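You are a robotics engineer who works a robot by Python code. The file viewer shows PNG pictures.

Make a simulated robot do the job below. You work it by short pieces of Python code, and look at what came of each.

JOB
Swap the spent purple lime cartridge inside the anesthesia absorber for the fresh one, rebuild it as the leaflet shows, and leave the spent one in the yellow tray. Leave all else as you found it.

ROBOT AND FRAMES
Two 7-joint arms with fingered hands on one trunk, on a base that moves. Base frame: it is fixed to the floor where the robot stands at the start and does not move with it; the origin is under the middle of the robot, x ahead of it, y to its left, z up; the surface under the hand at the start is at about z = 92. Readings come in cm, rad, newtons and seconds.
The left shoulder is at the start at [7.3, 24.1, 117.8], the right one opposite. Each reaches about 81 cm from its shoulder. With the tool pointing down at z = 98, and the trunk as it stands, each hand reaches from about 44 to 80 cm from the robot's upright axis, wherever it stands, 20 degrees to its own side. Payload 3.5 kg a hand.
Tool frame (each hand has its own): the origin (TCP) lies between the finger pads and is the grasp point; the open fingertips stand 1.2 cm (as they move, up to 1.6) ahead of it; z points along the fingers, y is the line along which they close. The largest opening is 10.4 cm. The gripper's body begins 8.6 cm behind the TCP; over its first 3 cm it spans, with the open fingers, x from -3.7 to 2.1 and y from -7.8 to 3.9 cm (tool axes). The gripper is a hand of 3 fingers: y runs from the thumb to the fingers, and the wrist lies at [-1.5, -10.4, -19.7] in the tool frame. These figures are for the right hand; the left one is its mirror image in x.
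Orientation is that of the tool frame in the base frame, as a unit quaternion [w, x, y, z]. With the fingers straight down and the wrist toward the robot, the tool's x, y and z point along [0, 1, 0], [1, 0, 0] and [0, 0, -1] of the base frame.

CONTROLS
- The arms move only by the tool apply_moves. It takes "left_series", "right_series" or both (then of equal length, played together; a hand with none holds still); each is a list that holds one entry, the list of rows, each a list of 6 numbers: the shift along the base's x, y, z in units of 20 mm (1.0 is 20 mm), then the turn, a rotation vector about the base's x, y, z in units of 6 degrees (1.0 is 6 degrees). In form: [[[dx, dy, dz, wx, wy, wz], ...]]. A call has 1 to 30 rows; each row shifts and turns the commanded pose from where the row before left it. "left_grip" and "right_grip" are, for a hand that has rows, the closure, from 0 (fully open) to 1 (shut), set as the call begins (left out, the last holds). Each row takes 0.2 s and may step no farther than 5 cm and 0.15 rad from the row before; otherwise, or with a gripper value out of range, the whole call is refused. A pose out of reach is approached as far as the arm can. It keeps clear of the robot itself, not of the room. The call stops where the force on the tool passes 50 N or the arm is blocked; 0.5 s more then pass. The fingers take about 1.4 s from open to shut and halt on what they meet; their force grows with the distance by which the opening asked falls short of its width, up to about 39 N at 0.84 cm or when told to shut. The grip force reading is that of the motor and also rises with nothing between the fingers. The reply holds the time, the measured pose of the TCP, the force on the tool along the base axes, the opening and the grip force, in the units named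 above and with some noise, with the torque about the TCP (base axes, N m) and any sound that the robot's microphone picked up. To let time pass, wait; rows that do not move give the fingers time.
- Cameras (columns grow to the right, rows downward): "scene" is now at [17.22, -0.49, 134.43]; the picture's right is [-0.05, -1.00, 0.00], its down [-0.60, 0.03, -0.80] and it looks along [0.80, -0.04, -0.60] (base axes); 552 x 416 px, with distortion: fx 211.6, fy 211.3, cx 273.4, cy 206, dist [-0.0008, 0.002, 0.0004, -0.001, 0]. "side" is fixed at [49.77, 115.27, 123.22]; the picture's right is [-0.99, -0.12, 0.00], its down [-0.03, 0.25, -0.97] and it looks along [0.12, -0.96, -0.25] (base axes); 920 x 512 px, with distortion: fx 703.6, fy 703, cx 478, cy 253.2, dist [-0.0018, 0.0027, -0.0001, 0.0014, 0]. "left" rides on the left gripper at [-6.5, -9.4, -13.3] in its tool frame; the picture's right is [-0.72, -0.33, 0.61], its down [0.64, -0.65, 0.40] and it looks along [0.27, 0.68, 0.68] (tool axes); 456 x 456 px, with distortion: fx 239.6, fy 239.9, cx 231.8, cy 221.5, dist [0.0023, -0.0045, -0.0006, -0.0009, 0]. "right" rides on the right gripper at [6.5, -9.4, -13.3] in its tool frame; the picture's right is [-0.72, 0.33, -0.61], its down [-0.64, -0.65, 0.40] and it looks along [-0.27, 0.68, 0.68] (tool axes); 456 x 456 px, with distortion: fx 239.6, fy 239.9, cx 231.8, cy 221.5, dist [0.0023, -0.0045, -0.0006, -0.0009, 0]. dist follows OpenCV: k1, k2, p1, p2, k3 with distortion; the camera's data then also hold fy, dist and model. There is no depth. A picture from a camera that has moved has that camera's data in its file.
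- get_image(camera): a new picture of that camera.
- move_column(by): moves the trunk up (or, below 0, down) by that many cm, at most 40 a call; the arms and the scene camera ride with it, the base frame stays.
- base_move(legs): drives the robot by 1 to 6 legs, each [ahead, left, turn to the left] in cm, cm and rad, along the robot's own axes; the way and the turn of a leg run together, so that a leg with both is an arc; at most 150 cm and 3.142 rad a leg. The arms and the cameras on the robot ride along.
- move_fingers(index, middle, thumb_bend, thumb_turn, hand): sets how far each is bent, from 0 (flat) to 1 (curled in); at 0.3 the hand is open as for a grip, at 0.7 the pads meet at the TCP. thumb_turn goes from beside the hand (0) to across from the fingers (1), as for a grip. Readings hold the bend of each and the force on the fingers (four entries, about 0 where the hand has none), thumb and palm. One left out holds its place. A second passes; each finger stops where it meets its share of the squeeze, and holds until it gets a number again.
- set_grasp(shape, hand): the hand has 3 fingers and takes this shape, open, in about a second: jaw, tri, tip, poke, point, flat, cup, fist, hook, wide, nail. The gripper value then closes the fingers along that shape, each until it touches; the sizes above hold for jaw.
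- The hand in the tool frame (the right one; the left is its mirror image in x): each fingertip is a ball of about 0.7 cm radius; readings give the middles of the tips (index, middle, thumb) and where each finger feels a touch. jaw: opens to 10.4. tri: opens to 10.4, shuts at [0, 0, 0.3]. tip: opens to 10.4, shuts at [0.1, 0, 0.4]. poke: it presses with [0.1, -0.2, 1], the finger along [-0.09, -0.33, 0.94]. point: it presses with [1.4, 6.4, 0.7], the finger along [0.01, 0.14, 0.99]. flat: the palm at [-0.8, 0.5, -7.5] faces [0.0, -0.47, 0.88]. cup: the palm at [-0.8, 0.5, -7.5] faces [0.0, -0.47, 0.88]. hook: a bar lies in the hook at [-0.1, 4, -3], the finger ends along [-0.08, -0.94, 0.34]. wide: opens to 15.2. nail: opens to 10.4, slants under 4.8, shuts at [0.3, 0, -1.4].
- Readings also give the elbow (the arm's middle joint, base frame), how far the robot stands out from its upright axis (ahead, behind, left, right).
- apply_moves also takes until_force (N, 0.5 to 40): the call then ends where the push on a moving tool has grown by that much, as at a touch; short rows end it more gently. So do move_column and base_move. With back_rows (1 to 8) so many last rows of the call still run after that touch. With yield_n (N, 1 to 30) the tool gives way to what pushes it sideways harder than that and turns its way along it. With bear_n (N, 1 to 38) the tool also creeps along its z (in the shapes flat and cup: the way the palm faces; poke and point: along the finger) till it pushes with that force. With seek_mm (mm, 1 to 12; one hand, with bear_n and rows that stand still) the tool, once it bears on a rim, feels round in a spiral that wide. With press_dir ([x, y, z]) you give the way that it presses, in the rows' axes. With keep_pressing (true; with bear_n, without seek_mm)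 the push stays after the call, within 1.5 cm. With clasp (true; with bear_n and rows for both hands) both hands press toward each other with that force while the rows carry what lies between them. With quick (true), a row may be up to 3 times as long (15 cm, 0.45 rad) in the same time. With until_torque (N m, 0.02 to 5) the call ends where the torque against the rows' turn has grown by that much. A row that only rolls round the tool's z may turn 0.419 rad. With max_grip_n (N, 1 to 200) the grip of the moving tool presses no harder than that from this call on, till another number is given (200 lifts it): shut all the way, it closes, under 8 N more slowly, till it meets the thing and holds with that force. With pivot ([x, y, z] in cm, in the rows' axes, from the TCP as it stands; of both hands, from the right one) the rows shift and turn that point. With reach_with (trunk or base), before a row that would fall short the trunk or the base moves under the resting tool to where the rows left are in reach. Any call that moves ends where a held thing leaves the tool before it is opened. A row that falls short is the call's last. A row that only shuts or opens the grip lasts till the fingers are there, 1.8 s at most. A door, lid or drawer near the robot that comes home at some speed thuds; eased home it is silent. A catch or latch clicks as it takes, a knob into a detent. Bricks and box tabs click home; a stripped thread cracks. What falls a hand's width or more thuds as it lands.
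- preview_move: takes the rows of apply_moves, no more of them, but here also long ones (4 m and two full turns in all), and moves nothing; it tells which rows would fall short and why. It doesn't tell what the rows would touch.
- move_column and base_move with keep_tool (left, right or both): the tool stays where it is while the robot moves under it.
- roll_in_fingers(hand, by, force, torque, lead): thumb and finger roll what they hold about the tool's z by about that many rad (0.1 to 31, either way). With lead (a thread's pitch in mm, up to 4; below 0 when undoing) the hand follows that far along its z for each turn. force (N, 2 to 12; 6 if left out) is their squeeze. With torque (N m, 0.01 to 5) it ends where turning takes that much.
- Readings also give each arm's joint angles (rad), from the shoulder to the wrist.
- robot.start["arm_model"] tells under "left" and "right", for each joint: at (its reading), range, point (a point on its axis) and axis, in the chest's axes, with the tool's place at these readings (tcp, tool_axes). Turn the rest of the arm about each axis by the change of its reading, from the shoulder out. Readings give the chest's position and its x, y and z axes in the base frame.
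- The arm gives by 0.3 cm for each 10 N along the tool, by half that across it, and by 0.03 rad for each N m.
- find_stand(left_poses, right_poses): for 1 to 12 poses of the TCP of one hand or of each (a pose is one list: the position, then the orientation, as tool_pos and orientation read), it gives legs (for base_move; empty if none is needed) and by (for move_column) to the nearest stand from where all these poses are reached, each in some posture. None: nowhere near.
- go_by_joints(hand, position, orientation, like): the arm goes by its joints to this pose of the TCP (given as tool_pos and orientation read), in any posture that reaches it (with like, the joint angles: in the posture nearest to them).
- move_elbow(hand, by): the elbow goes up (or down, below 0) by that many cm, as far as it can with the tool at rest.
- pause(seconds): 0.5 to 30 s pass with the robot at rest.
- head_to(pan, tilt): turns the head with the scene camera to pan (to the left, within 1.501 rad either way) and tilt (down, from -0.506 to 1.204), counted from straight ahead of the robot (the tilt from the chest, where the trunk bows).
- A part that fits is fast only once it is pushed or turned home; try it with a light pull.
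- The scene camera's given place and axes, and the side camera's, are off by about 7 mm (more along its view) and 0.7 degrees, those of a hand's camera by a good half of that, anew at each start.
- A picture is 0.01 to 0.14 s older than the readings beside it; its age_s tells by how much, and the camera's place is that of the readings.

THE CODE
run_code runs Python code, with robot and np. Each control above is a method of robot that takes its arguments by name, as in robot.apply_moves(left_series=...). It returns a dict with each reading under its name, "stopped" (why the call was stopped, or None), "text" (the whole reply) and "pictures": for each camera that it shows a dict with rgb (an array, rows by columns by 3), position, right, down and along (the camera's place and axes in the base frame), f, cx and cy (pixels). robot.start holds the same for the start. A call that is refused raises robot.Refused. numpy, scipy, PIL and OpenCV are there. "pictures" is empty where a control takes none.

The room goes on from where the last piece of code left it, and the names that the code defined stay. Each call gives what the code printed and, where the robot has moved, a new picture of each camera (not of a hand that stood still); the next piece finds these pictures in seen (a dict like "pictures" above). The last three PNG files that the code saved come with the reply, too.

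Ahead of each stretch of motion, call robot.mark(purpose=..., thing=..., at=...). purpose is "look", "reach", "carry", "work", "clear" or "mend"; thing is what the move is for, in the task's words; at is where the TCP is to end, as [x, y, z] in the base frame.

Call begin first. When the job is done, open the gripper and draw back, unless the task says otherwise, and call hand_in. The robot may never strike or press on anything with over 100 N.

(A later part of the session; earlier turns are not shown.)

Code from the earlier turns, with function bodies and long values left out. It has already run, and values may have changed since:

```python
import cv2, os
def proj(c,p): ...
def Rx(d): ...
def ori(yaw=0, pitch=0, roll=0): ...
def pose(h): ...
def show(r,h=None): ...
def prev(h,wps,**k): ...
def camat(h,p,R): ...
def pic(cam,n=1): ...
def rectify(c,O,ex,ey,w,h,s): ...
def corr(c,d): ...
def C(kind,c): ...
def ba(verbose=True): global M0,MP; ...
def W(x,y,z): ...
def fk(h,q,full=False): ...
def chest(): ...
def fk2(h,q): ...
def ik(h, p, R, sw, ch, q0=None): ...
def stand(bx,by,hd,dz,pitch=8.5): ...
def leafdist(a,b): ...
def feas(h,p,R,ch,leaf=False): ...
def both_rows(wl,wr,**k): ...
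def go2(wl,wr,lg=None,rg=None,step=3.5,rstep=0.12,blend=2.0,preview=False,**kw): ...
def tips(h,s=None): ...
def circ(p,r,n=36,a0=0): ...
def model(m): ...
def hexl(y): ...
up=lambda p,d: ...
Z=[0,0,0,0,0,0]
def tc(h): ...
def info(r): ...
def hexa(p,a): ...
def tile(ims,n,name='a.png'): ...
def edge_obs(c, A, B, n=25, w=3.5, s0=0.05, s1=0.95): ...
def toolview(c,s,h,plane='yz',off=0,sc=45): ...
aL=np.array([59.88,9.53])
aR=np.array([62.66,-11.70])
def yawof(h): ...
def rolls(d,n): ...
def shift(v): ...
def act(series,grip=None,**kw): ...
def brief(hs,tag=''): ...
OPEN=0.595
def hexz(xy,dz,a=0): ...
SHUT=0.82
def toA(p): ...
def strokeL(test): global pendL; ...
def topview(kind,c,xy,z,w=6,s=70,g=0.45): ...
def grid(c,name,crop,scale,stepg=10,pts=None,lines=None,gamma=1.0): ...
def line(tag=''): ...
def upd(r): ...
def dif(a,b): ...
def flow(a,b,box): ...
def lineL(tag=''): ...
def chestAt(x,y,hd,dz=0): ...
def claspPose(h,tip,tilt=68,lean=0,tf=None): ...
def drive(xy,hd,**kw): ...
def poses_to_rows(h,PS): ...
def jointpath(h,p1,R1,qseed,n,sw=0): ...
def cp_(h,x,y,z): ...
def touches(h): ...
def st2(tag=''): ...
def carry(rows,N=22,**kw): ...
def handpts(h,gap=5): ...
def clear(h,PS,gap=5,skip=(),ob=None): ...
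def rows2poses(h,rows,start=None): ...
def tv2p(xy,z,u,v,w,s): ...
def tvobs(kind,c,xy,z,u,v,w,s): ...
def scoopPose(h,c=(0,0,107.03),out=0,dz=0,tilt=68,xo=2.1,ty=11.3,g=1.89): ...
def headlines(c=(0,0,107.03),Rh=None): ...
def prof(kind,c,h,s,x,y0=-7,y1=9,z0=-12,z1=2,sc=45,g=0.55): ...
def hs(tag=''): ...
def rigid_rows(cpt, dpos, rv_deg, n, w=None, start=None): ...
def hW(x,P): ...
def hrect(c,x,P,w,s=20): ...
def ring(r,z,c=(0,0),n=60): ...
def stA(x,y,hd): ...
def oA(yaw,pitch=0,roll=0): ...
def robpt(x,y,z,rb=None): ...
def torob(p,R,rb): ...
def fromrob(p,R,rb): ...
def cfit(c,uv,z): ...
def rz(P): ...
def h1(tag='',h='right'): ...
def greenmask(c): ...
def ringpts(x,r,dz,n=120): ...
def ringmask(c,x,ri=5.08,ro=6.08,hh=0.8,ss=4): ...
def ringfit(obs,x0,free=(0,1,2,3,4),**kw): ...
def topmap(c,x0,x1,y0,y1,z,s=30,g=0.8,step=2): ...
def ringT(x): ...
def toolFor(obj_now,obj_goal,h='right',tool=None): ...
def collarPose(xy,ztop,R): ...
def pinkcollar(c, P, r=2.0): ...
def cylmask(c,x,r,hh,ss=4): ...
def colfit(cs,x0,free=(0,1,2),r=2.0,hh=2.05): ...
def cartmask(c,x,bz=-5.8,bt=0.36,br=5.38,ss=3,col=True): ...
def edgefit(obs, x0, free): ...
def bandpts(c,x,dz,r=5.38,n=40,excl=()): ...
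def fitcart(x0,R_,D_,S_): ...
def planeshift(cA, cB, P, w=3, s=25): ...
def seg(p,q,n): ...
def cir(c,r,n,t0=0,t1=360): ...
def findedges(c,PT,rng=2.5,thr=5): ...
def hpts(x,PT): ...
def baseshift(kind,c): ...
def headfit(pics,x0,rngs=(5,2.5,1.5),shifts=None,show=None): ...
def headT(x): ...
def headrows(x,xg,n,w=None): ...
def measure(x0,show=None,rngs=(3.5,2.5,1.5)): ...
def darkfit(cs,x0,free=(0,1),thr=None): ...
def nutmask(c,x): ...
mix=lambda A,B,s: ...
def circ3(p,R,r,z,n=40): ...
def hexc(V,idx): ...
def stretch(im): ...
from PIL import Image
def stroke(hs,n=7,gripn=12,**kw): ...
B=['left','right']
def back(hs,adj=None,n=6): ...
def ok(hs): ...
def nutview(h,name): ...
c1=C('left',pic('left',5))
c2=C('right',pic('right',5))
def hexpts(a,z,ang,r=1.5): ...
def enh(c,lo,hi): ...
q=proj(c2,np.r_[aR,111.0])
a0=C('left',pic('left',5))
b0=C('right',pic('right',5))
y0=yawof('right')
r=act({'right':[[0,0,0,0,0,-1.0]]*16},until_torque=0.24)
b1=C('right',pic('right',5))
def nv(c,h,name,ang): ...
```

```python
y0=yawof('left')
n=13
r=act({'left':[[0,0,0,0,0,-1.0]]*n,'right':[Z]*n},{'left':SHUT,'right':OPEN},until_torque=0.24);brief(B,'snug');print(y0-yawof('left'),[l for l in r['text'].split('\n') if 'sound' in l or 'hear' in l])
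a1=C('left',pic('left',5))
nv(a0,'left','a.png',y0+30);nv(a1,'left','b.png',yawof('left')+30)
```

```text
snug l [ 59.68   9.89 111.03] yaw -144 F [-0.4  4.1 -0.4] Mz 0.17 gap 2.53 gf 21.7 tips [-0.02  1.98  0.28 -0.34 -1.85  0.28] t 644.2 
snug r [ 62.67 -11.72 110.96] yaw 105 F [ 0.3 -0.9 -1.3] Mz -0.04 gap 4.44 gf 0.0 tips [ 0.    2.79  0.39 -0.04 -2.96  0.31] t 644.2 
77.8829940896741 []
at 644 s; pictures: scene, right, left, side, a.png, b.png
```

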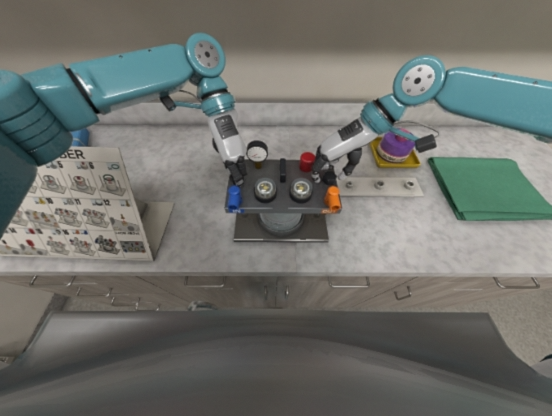

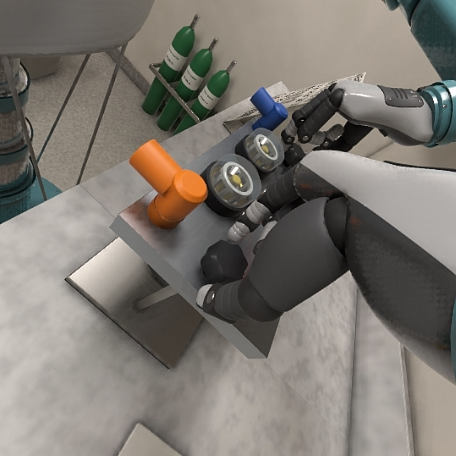

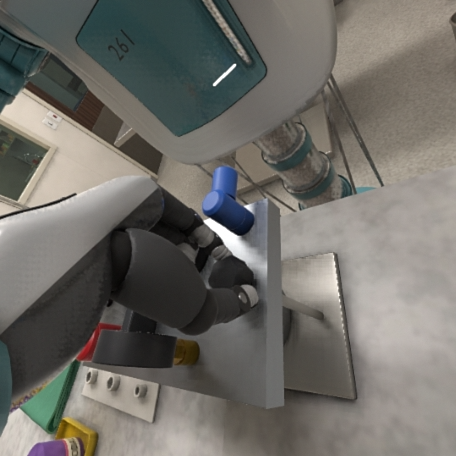

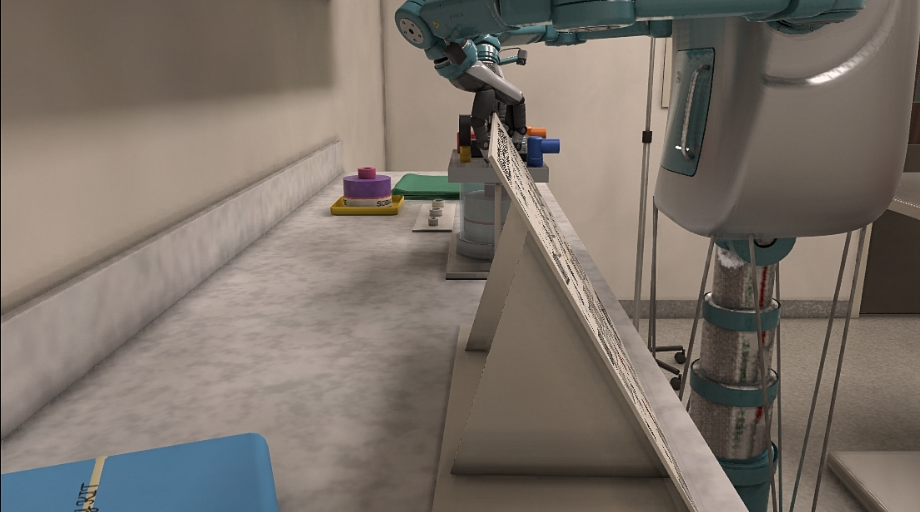

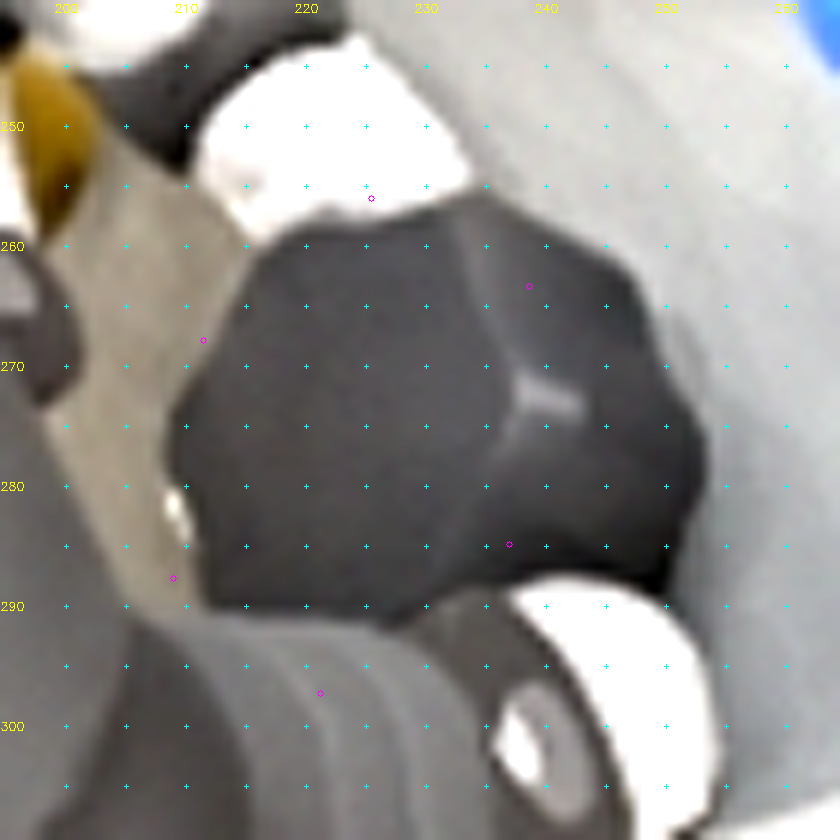

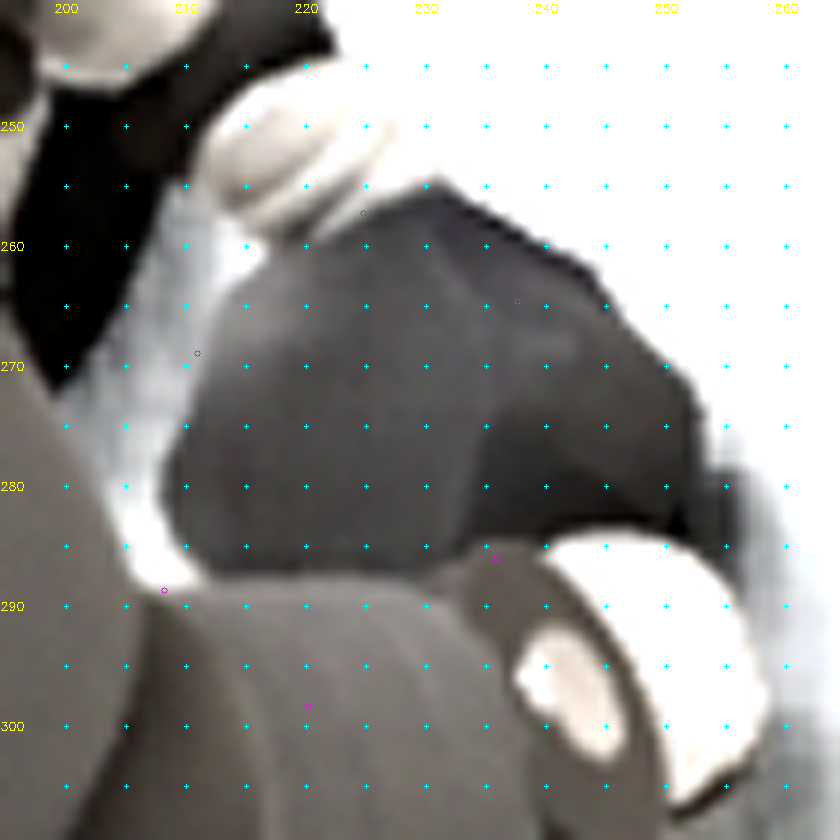

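```python
robot.mark(purpose='work',thing='left black nut',at=[59.8,9.62,111.0])
back(['left'],{'left':[0.03,-0.02,0]},n=5);brief(['left'],'back')
r=act({'left':[Z]},SHUT,max_grip_n=22);brief(['left'],'shut')
a0=C('left',pic('left',5));y0=yawof('left')
r=act({'left':[[0,0,0,0,0,-1.0]]*7},until_torque=0.26);brief(['left'],'snug');print(y0-yawof('left'),[l for l in r['text'].split('\n') if 'sound' in l or 'hear' in l])
a1=C('left',pic('left',5))
nv(a0,'left','a.png',y0+30);nv(a1,'left','b.png',yawof('left')+30)
```

```text
back l [ 59.8    9.47 111.18] yaw -66 F [0.2 1.  0.3] Mz -0.04 gap 4.37 gf 0.0 tips [-0.04  2.84  0.47  0.   -3.05  0.19] t 646.7 
shut l [ 59.79   9.53 110.94] yaw -66 F [0.2 0.7 0.7] Mz 0.02 gap 2.54 gf 22.0 tips [ 0.09  1.88  0.33 -0.13 -2.08  0.27] t 648.2 
snug l [ 59.75   9.68 110.94] yaw -108 F [-3.4  2.8 -1.1] Mz 0.23 gap 2.49 gf 22.2 tips [-0.12  1.95  0.42 -0.38 -2.04  0.3 ] t 650.7 
41.7068499831753 []
at 651 s; pictures: scene, left, side, a.png, b.png
```

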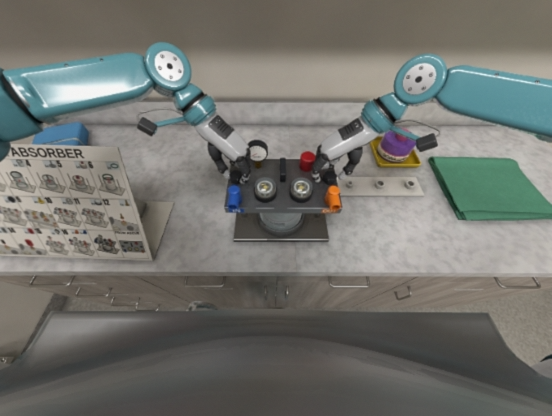

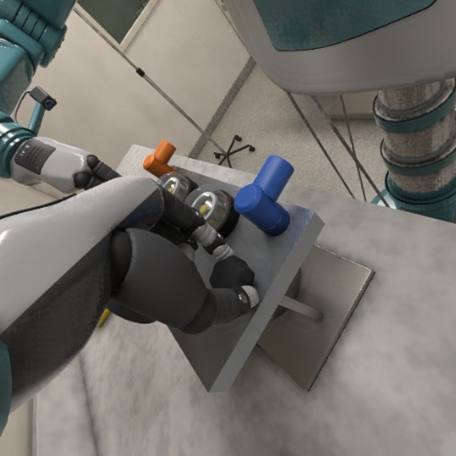

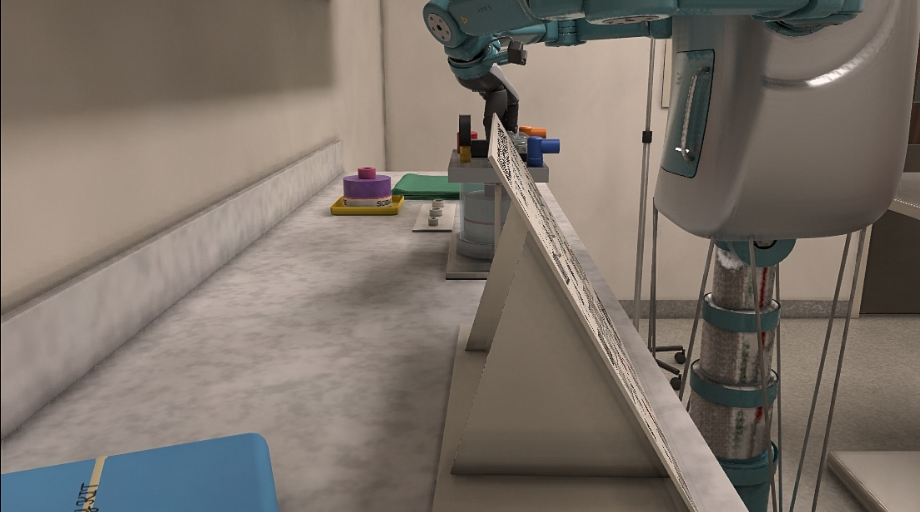

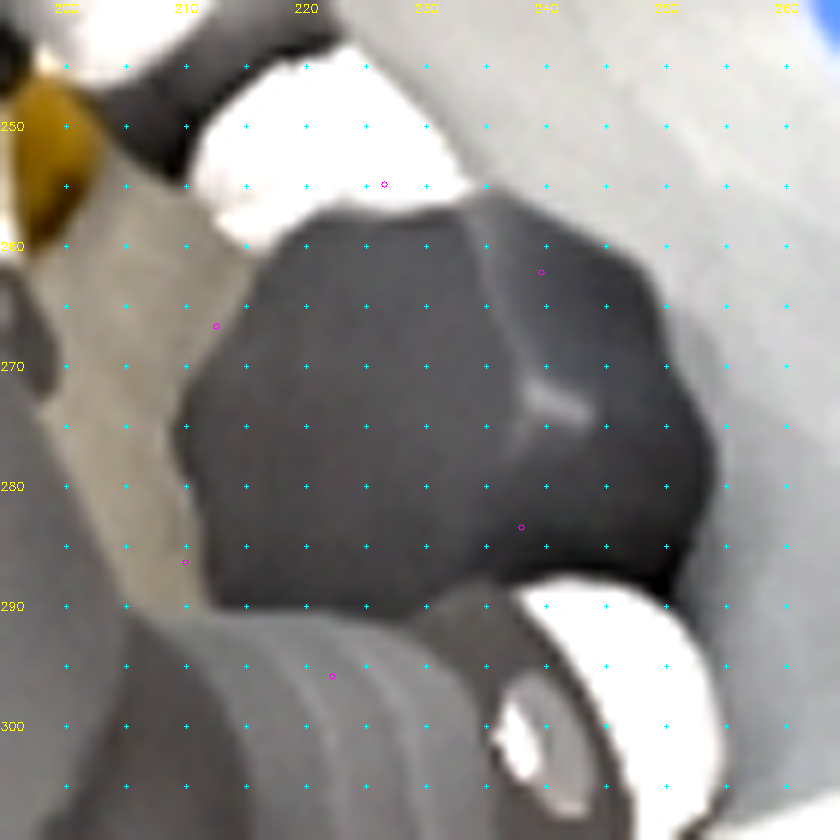

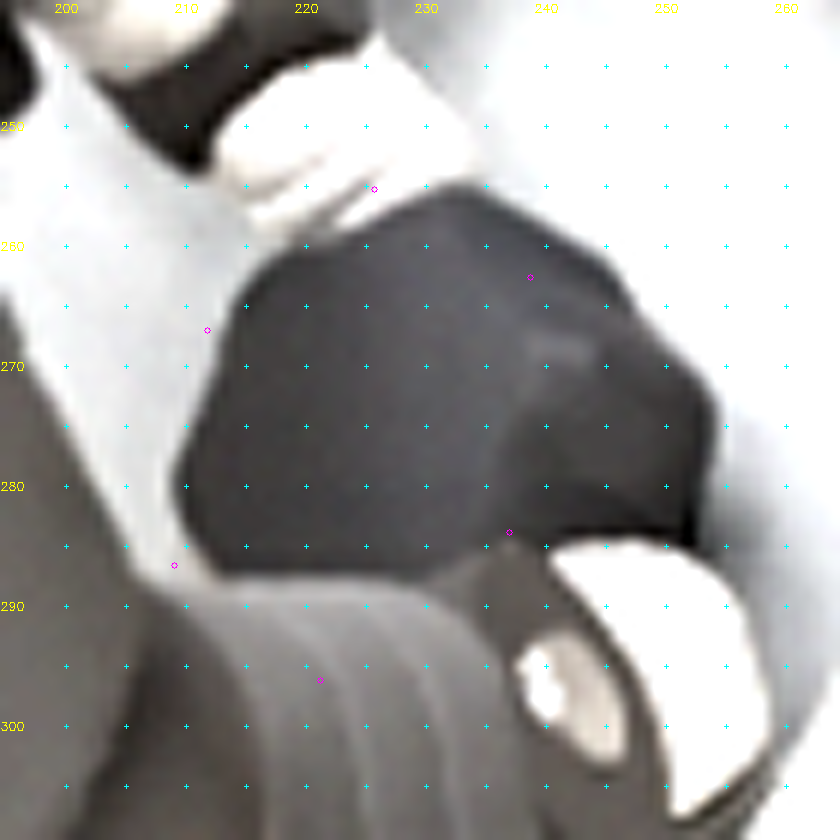

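```python
y0=yawof('left');a0=a1
r=act({'left':[[0,0,0,0,0,-0.8]]*8},until_torque=0.1);brief(['left'],'snug');print(y0-yawof('left'),[l for l in r['text'].split('\n') if 'sound' in l or 'hear' in l])
a1=C('left',pic('left',5))
nv(a1,'left','b.png',yawof('left')+30)
```

```text
snug l [ 59.61   9.8  111.04] yaw -121 F [-6.   5.9  0.1] Mz 0.16 gap 2.45 gf 22.0 tips [-0.19  1.8   0.37  0.02 -1.97  0.36] t 652.0 stopped in row 5 (left hand): the torque grew by the amount asked; the commanded pose is now the measured one
13.382333366704714 []
at 652 s; pictures: scene, left, side, b.png
```

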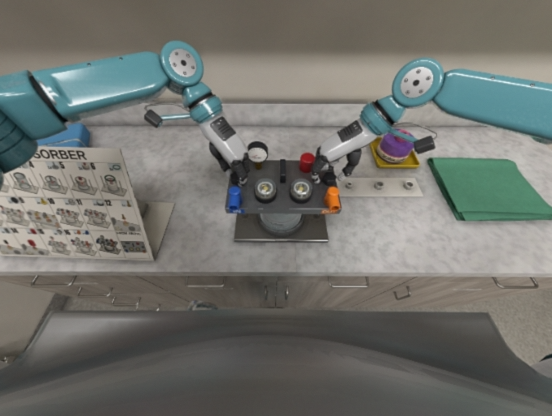

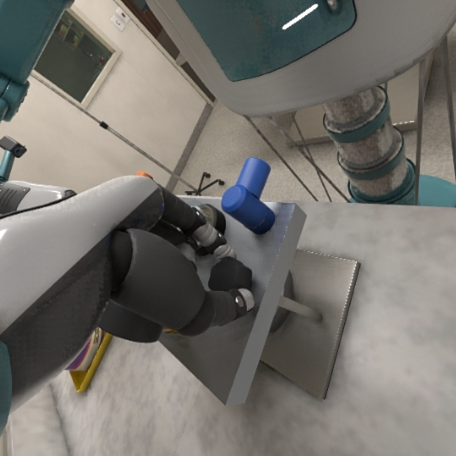

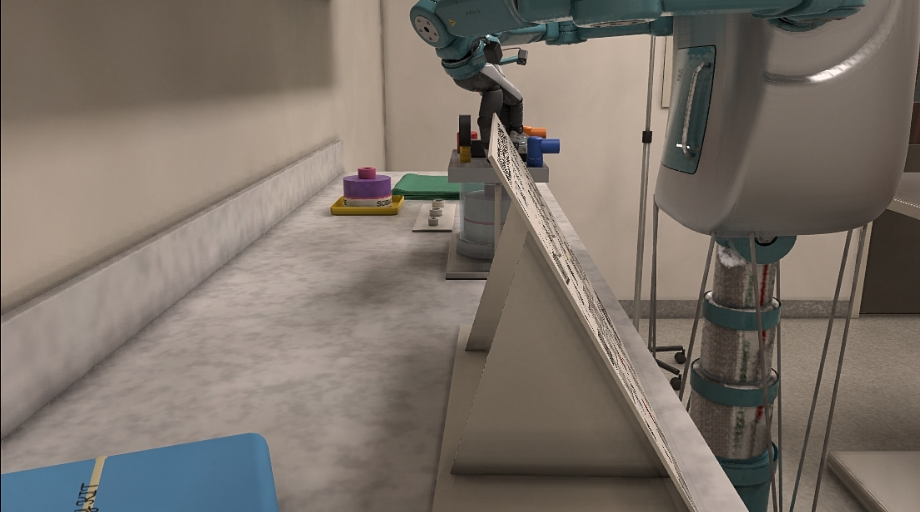

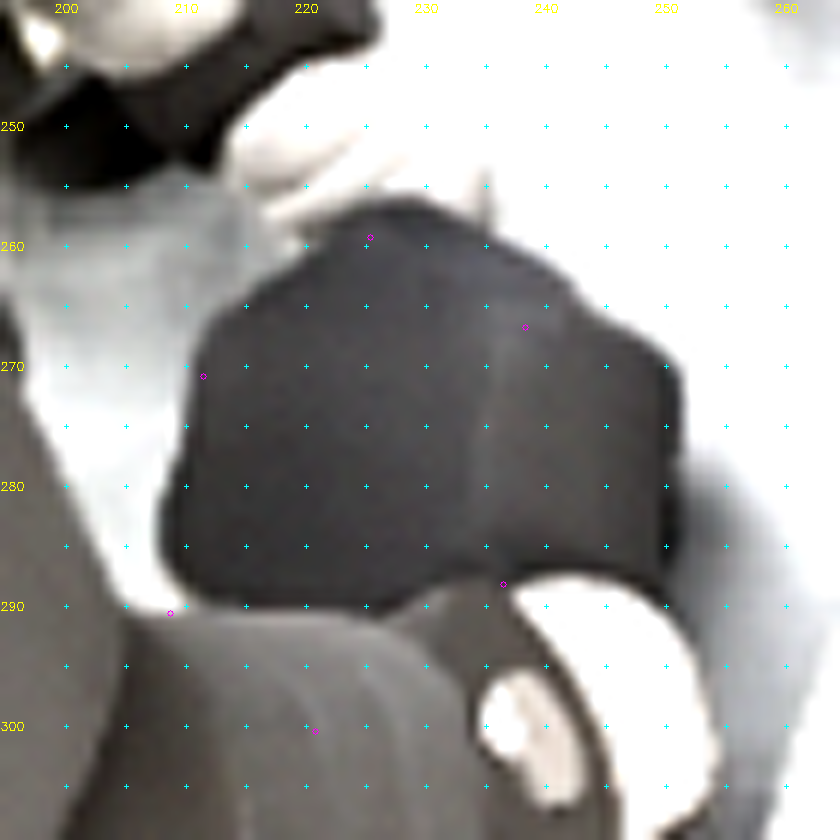

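```python
pl,Rl=pose('left');pr,Rr=pose('right')
wl=[(pl+[0,0,7],Rl),(np.array([53.0,19.0,123.0]),ori(-50))]
wr=[(pr+[0,0,7],Rr),(np.array([55.0,-22.0,123.0]),ori(62))]
a,b=both_rows(wl,wr,step=2.5,rstep=0.12,blend=2.0)
print(len(a),clear('left',rows2poses('left',a),4.3),clear('right',rows2poses('right',b),4.3))
pv=robot.preview_move(left_series=[a],right_series=[b])['text'];print(pv)
```

```text
15 {'head': (1.8, 0, 24), 'elbL': (0.8, 0, 2), 'gauge': (3.3, 0, 34), 'domes': (0.3, 0, 13), 'rodL': (1.7, 0, 24), 'can': (4.4, 0, 12), 'shelf': (5.7, 3, 40)} {'head': (1.6, 0, 12), 'elbR': (2.7, 1, 0), 'cap': (1.6, 0, 12), 'domes': (0.1, 0, 2), 'rodR': (1.7, 0, 24), 'can': (4.0, 0, 12)}
every row is in reach
left fingertips at the last pose, as now bent (base frame): [[54.2, 17.2, 122.6], [53.8, 19.4, 128.9], [51.9, 20.3, 122.7]]
right fingertips at the last pose, as now bent (base frame): [[56.3, -19.5, 122.4], [55.6, -22.8, 127.6], [53.7, -24.6, 122.5]]
at 652 s; pictures: scene, side
```

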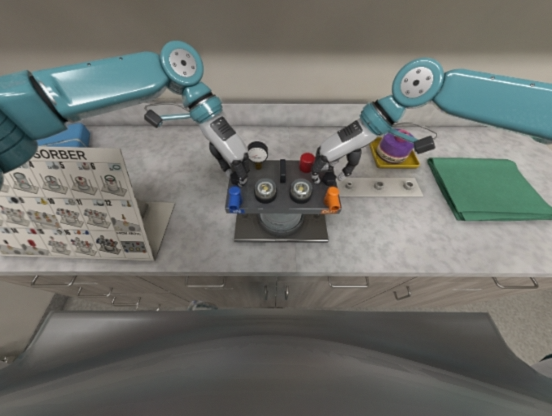

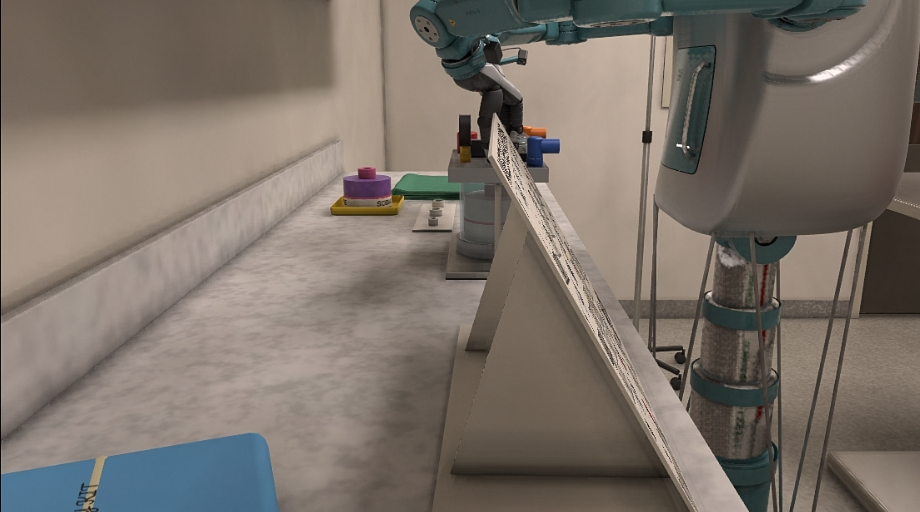

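```python
robot.mark(purpose='clear',thing='two black nuts',at=[53.0,19.0,123.0])
r=act({'left':[Z]},OPEN);brief(['left'])
r=act({'left':a,'right':b});brief(B)
cs=pic('scene',4);cl=pic('left',4);cr=pic('right',4);cd=pic('side',4)
Image.fromarray(cs['rgb'][110:290,150:470]).resize((1280,720),Image.BICUBIC).save('a.png')
Image.fromarray(np.hstack([cl['rgb'],cr['rgb']])).resize((1596,798),Image.BICUBIC).save('b.png')
Image.fromarray(cd['rgb'][90:300,310:600]).resize((1160,840),Image.BICUBIC).save('c.png')
```

```text
l [ 59.63   9.78 110.94] yaw -121 F [ 0.6 -0.4 -1.1] Mz 0.01 gap 4.27 gf 0.2 tips [ 0.02  2.75  0.44 -0.02 -2.9   0.3 ] t 654.8 
 l [ 53.26  18.83 122.96] yaw -50 F [-0.5  0.2  0.4] Mz 0.0 gap 4.27 gf 0.1 tips [ 0.02  2.75  0.44 -0.02 -2.9   0.3 ] t 658.3 
 r [ 55.02 -21.84 122.68] yaw 62 F [-0.3  1.3 -0.6] Mz 0.0 gap 4.44 gf 0.2 tips [ 0.    2.79  0.39 -0.04 -2.96  0.31] t 658.3
at 658 s; pictures: scene, right, left, side, a.png, b.png, c.png
```

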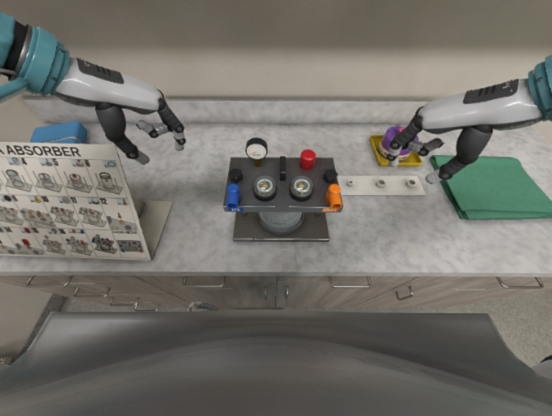

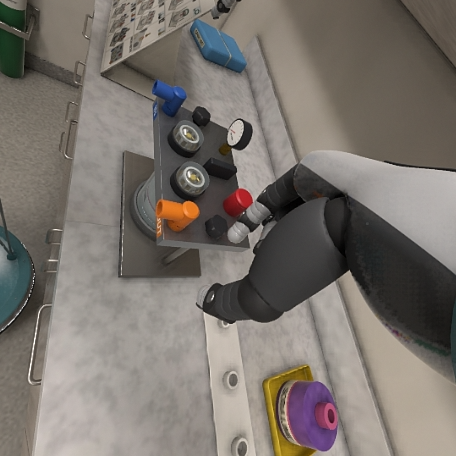

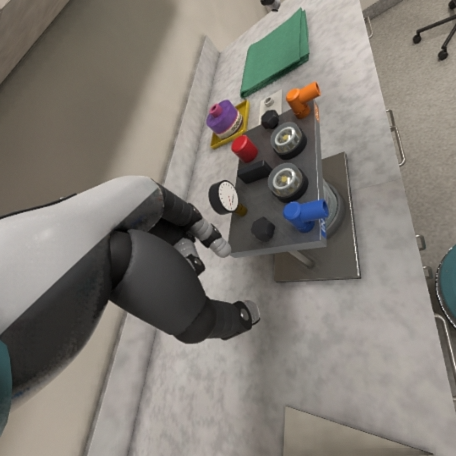

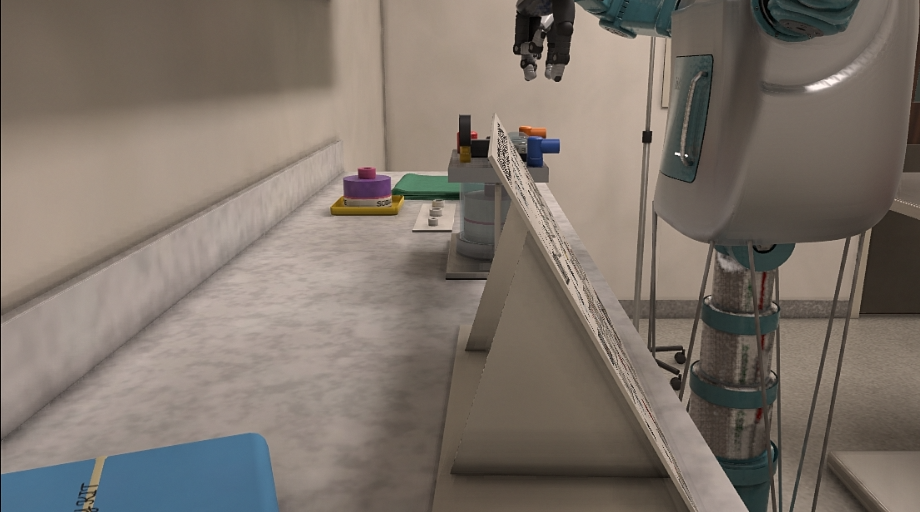

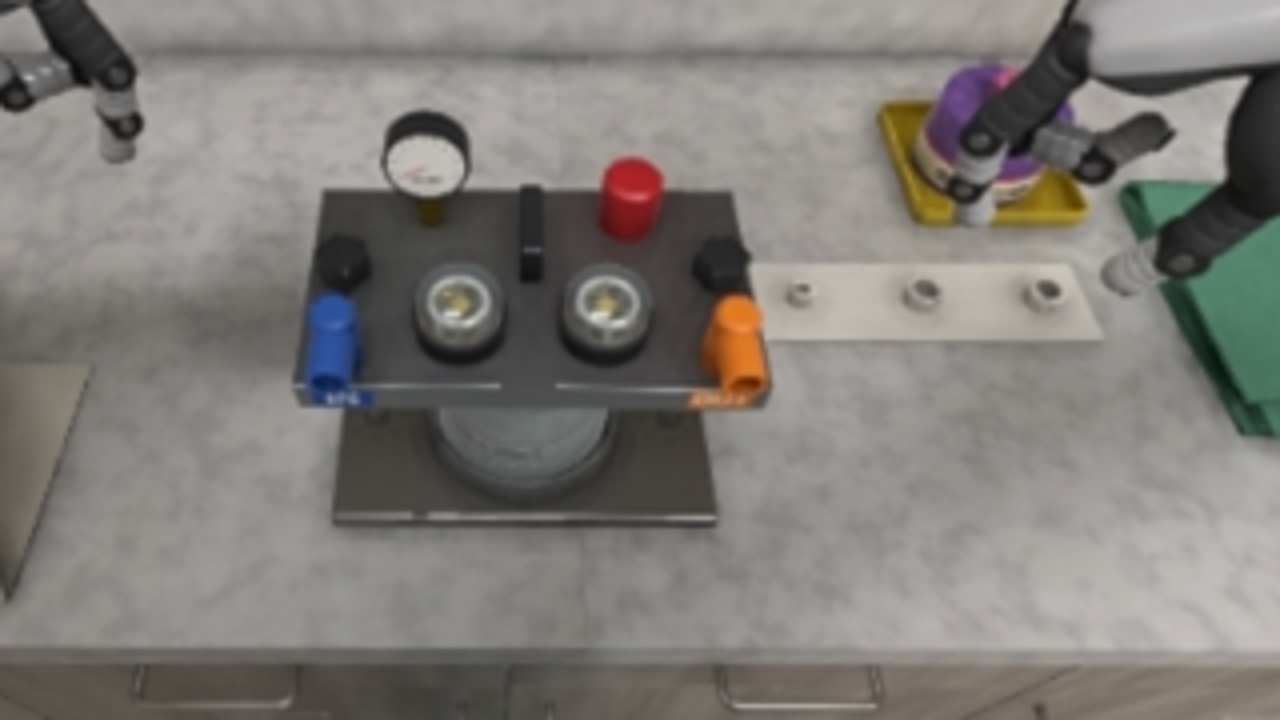

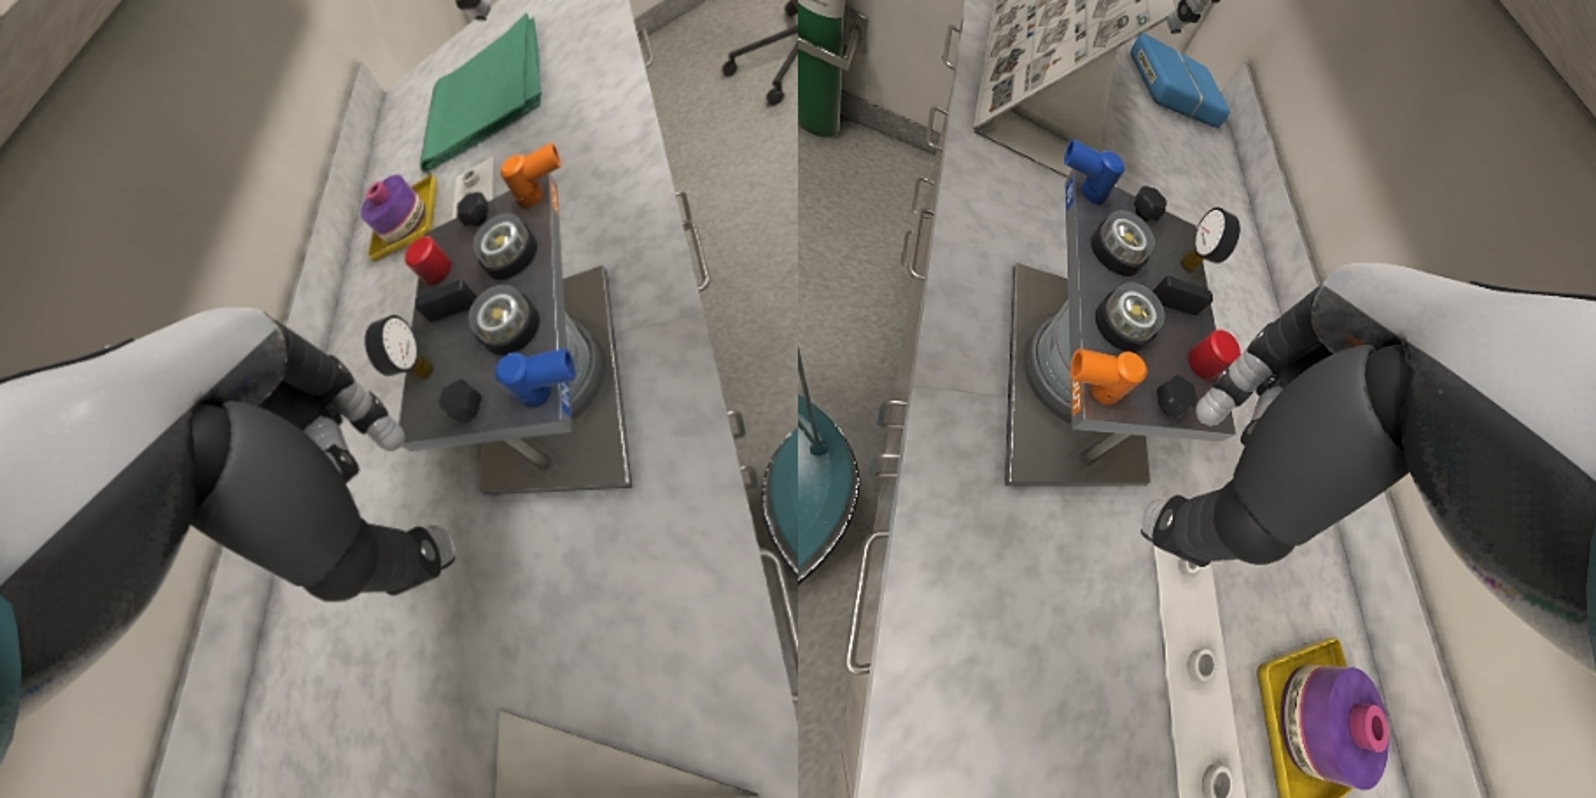

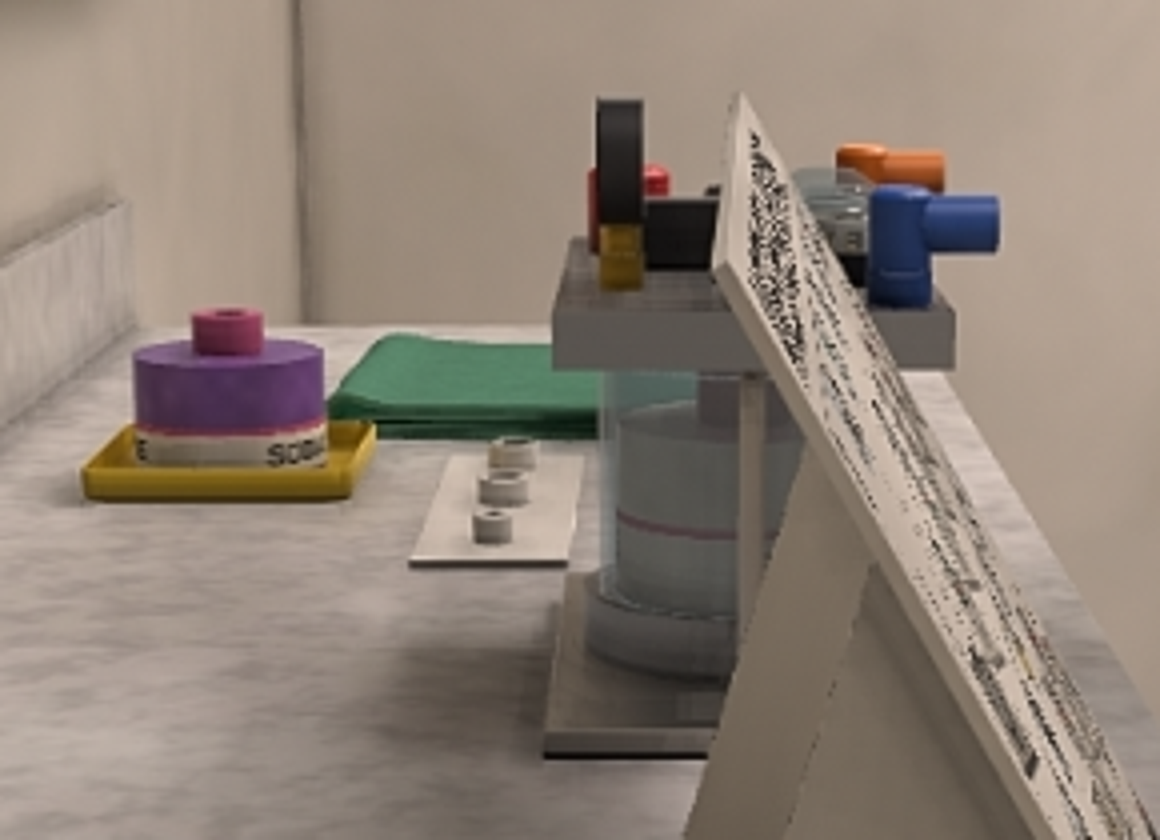

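```python
s0=robot.start['pictures']['side']['rgb'];s1=cd['rgb']
A=s0[90:300,310:600];Bm=s1[90:300,310:600]
D=np.clip(np.abs(cv2.GaussianBlur(A.astype(float),(0,0),0.7)-cv2.GaussianBlur(Bm.astype(float)*A.mean()/Bm.mean(),(0,0),0.7))*4,0,255).astype(np.uint8)
Image.fromarray(np.hstack([A,Bm,D])).resize((1740,420),Image.BICUBIC).save('a.png')
cLf=C('left',cl);cRf=C('right',cr)
tl=[]
for i,(c,a_) in enumerate([(cLf,aL),(cLf,aR),(cRf,aL),(cRf,aR)]):
    q=proj(c,np.r_[a_,110.3]);x0,y0=int(q[0])-22,int(q[1])-22
    grid(c,f't{i}.png',(x0,y0,x0+44,y0+44),10,10,pts=np.vstack([hexpts(a_,111.45,0),np.r_[a_,109.14]]),gamma=0.6)
    tl.append(np.array(Image.open(f't{i}.png').convert('RGB')))
Image.fromarray(np.hstack(tl)).save('b.png')
D2=np.clip(np.abs(cv2.GaussianBlur(s0.astype(float),(0,0),0.7)-cv2.GaussianBlur(s1.astype(float),(0,0),0.7))*3,0,255).astype(np.uint8)
Image.fromarray(D2).save('c.png')
```

```text
at 658 s; pictures: t3.png, b.png, c.png
```

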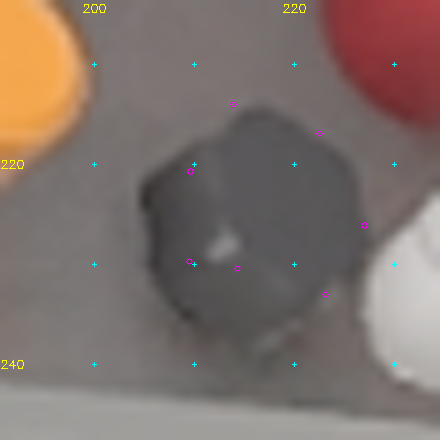

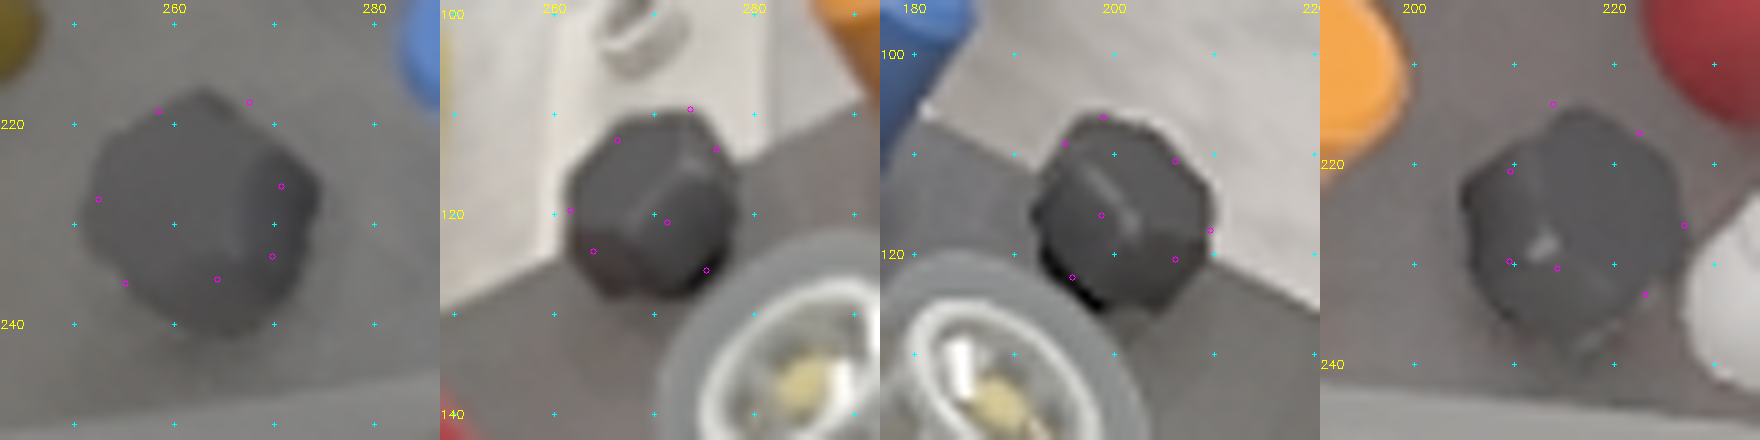

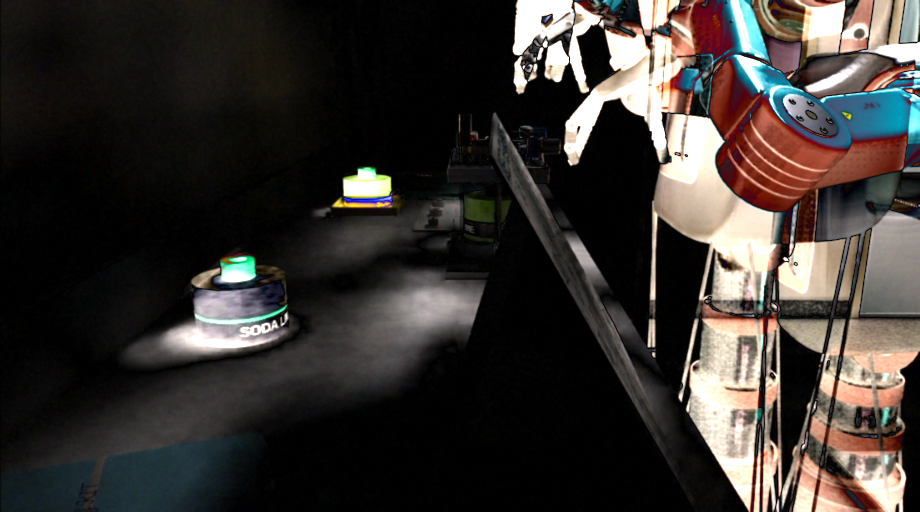

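Request:
hand_in()

```text
Handed in.
```

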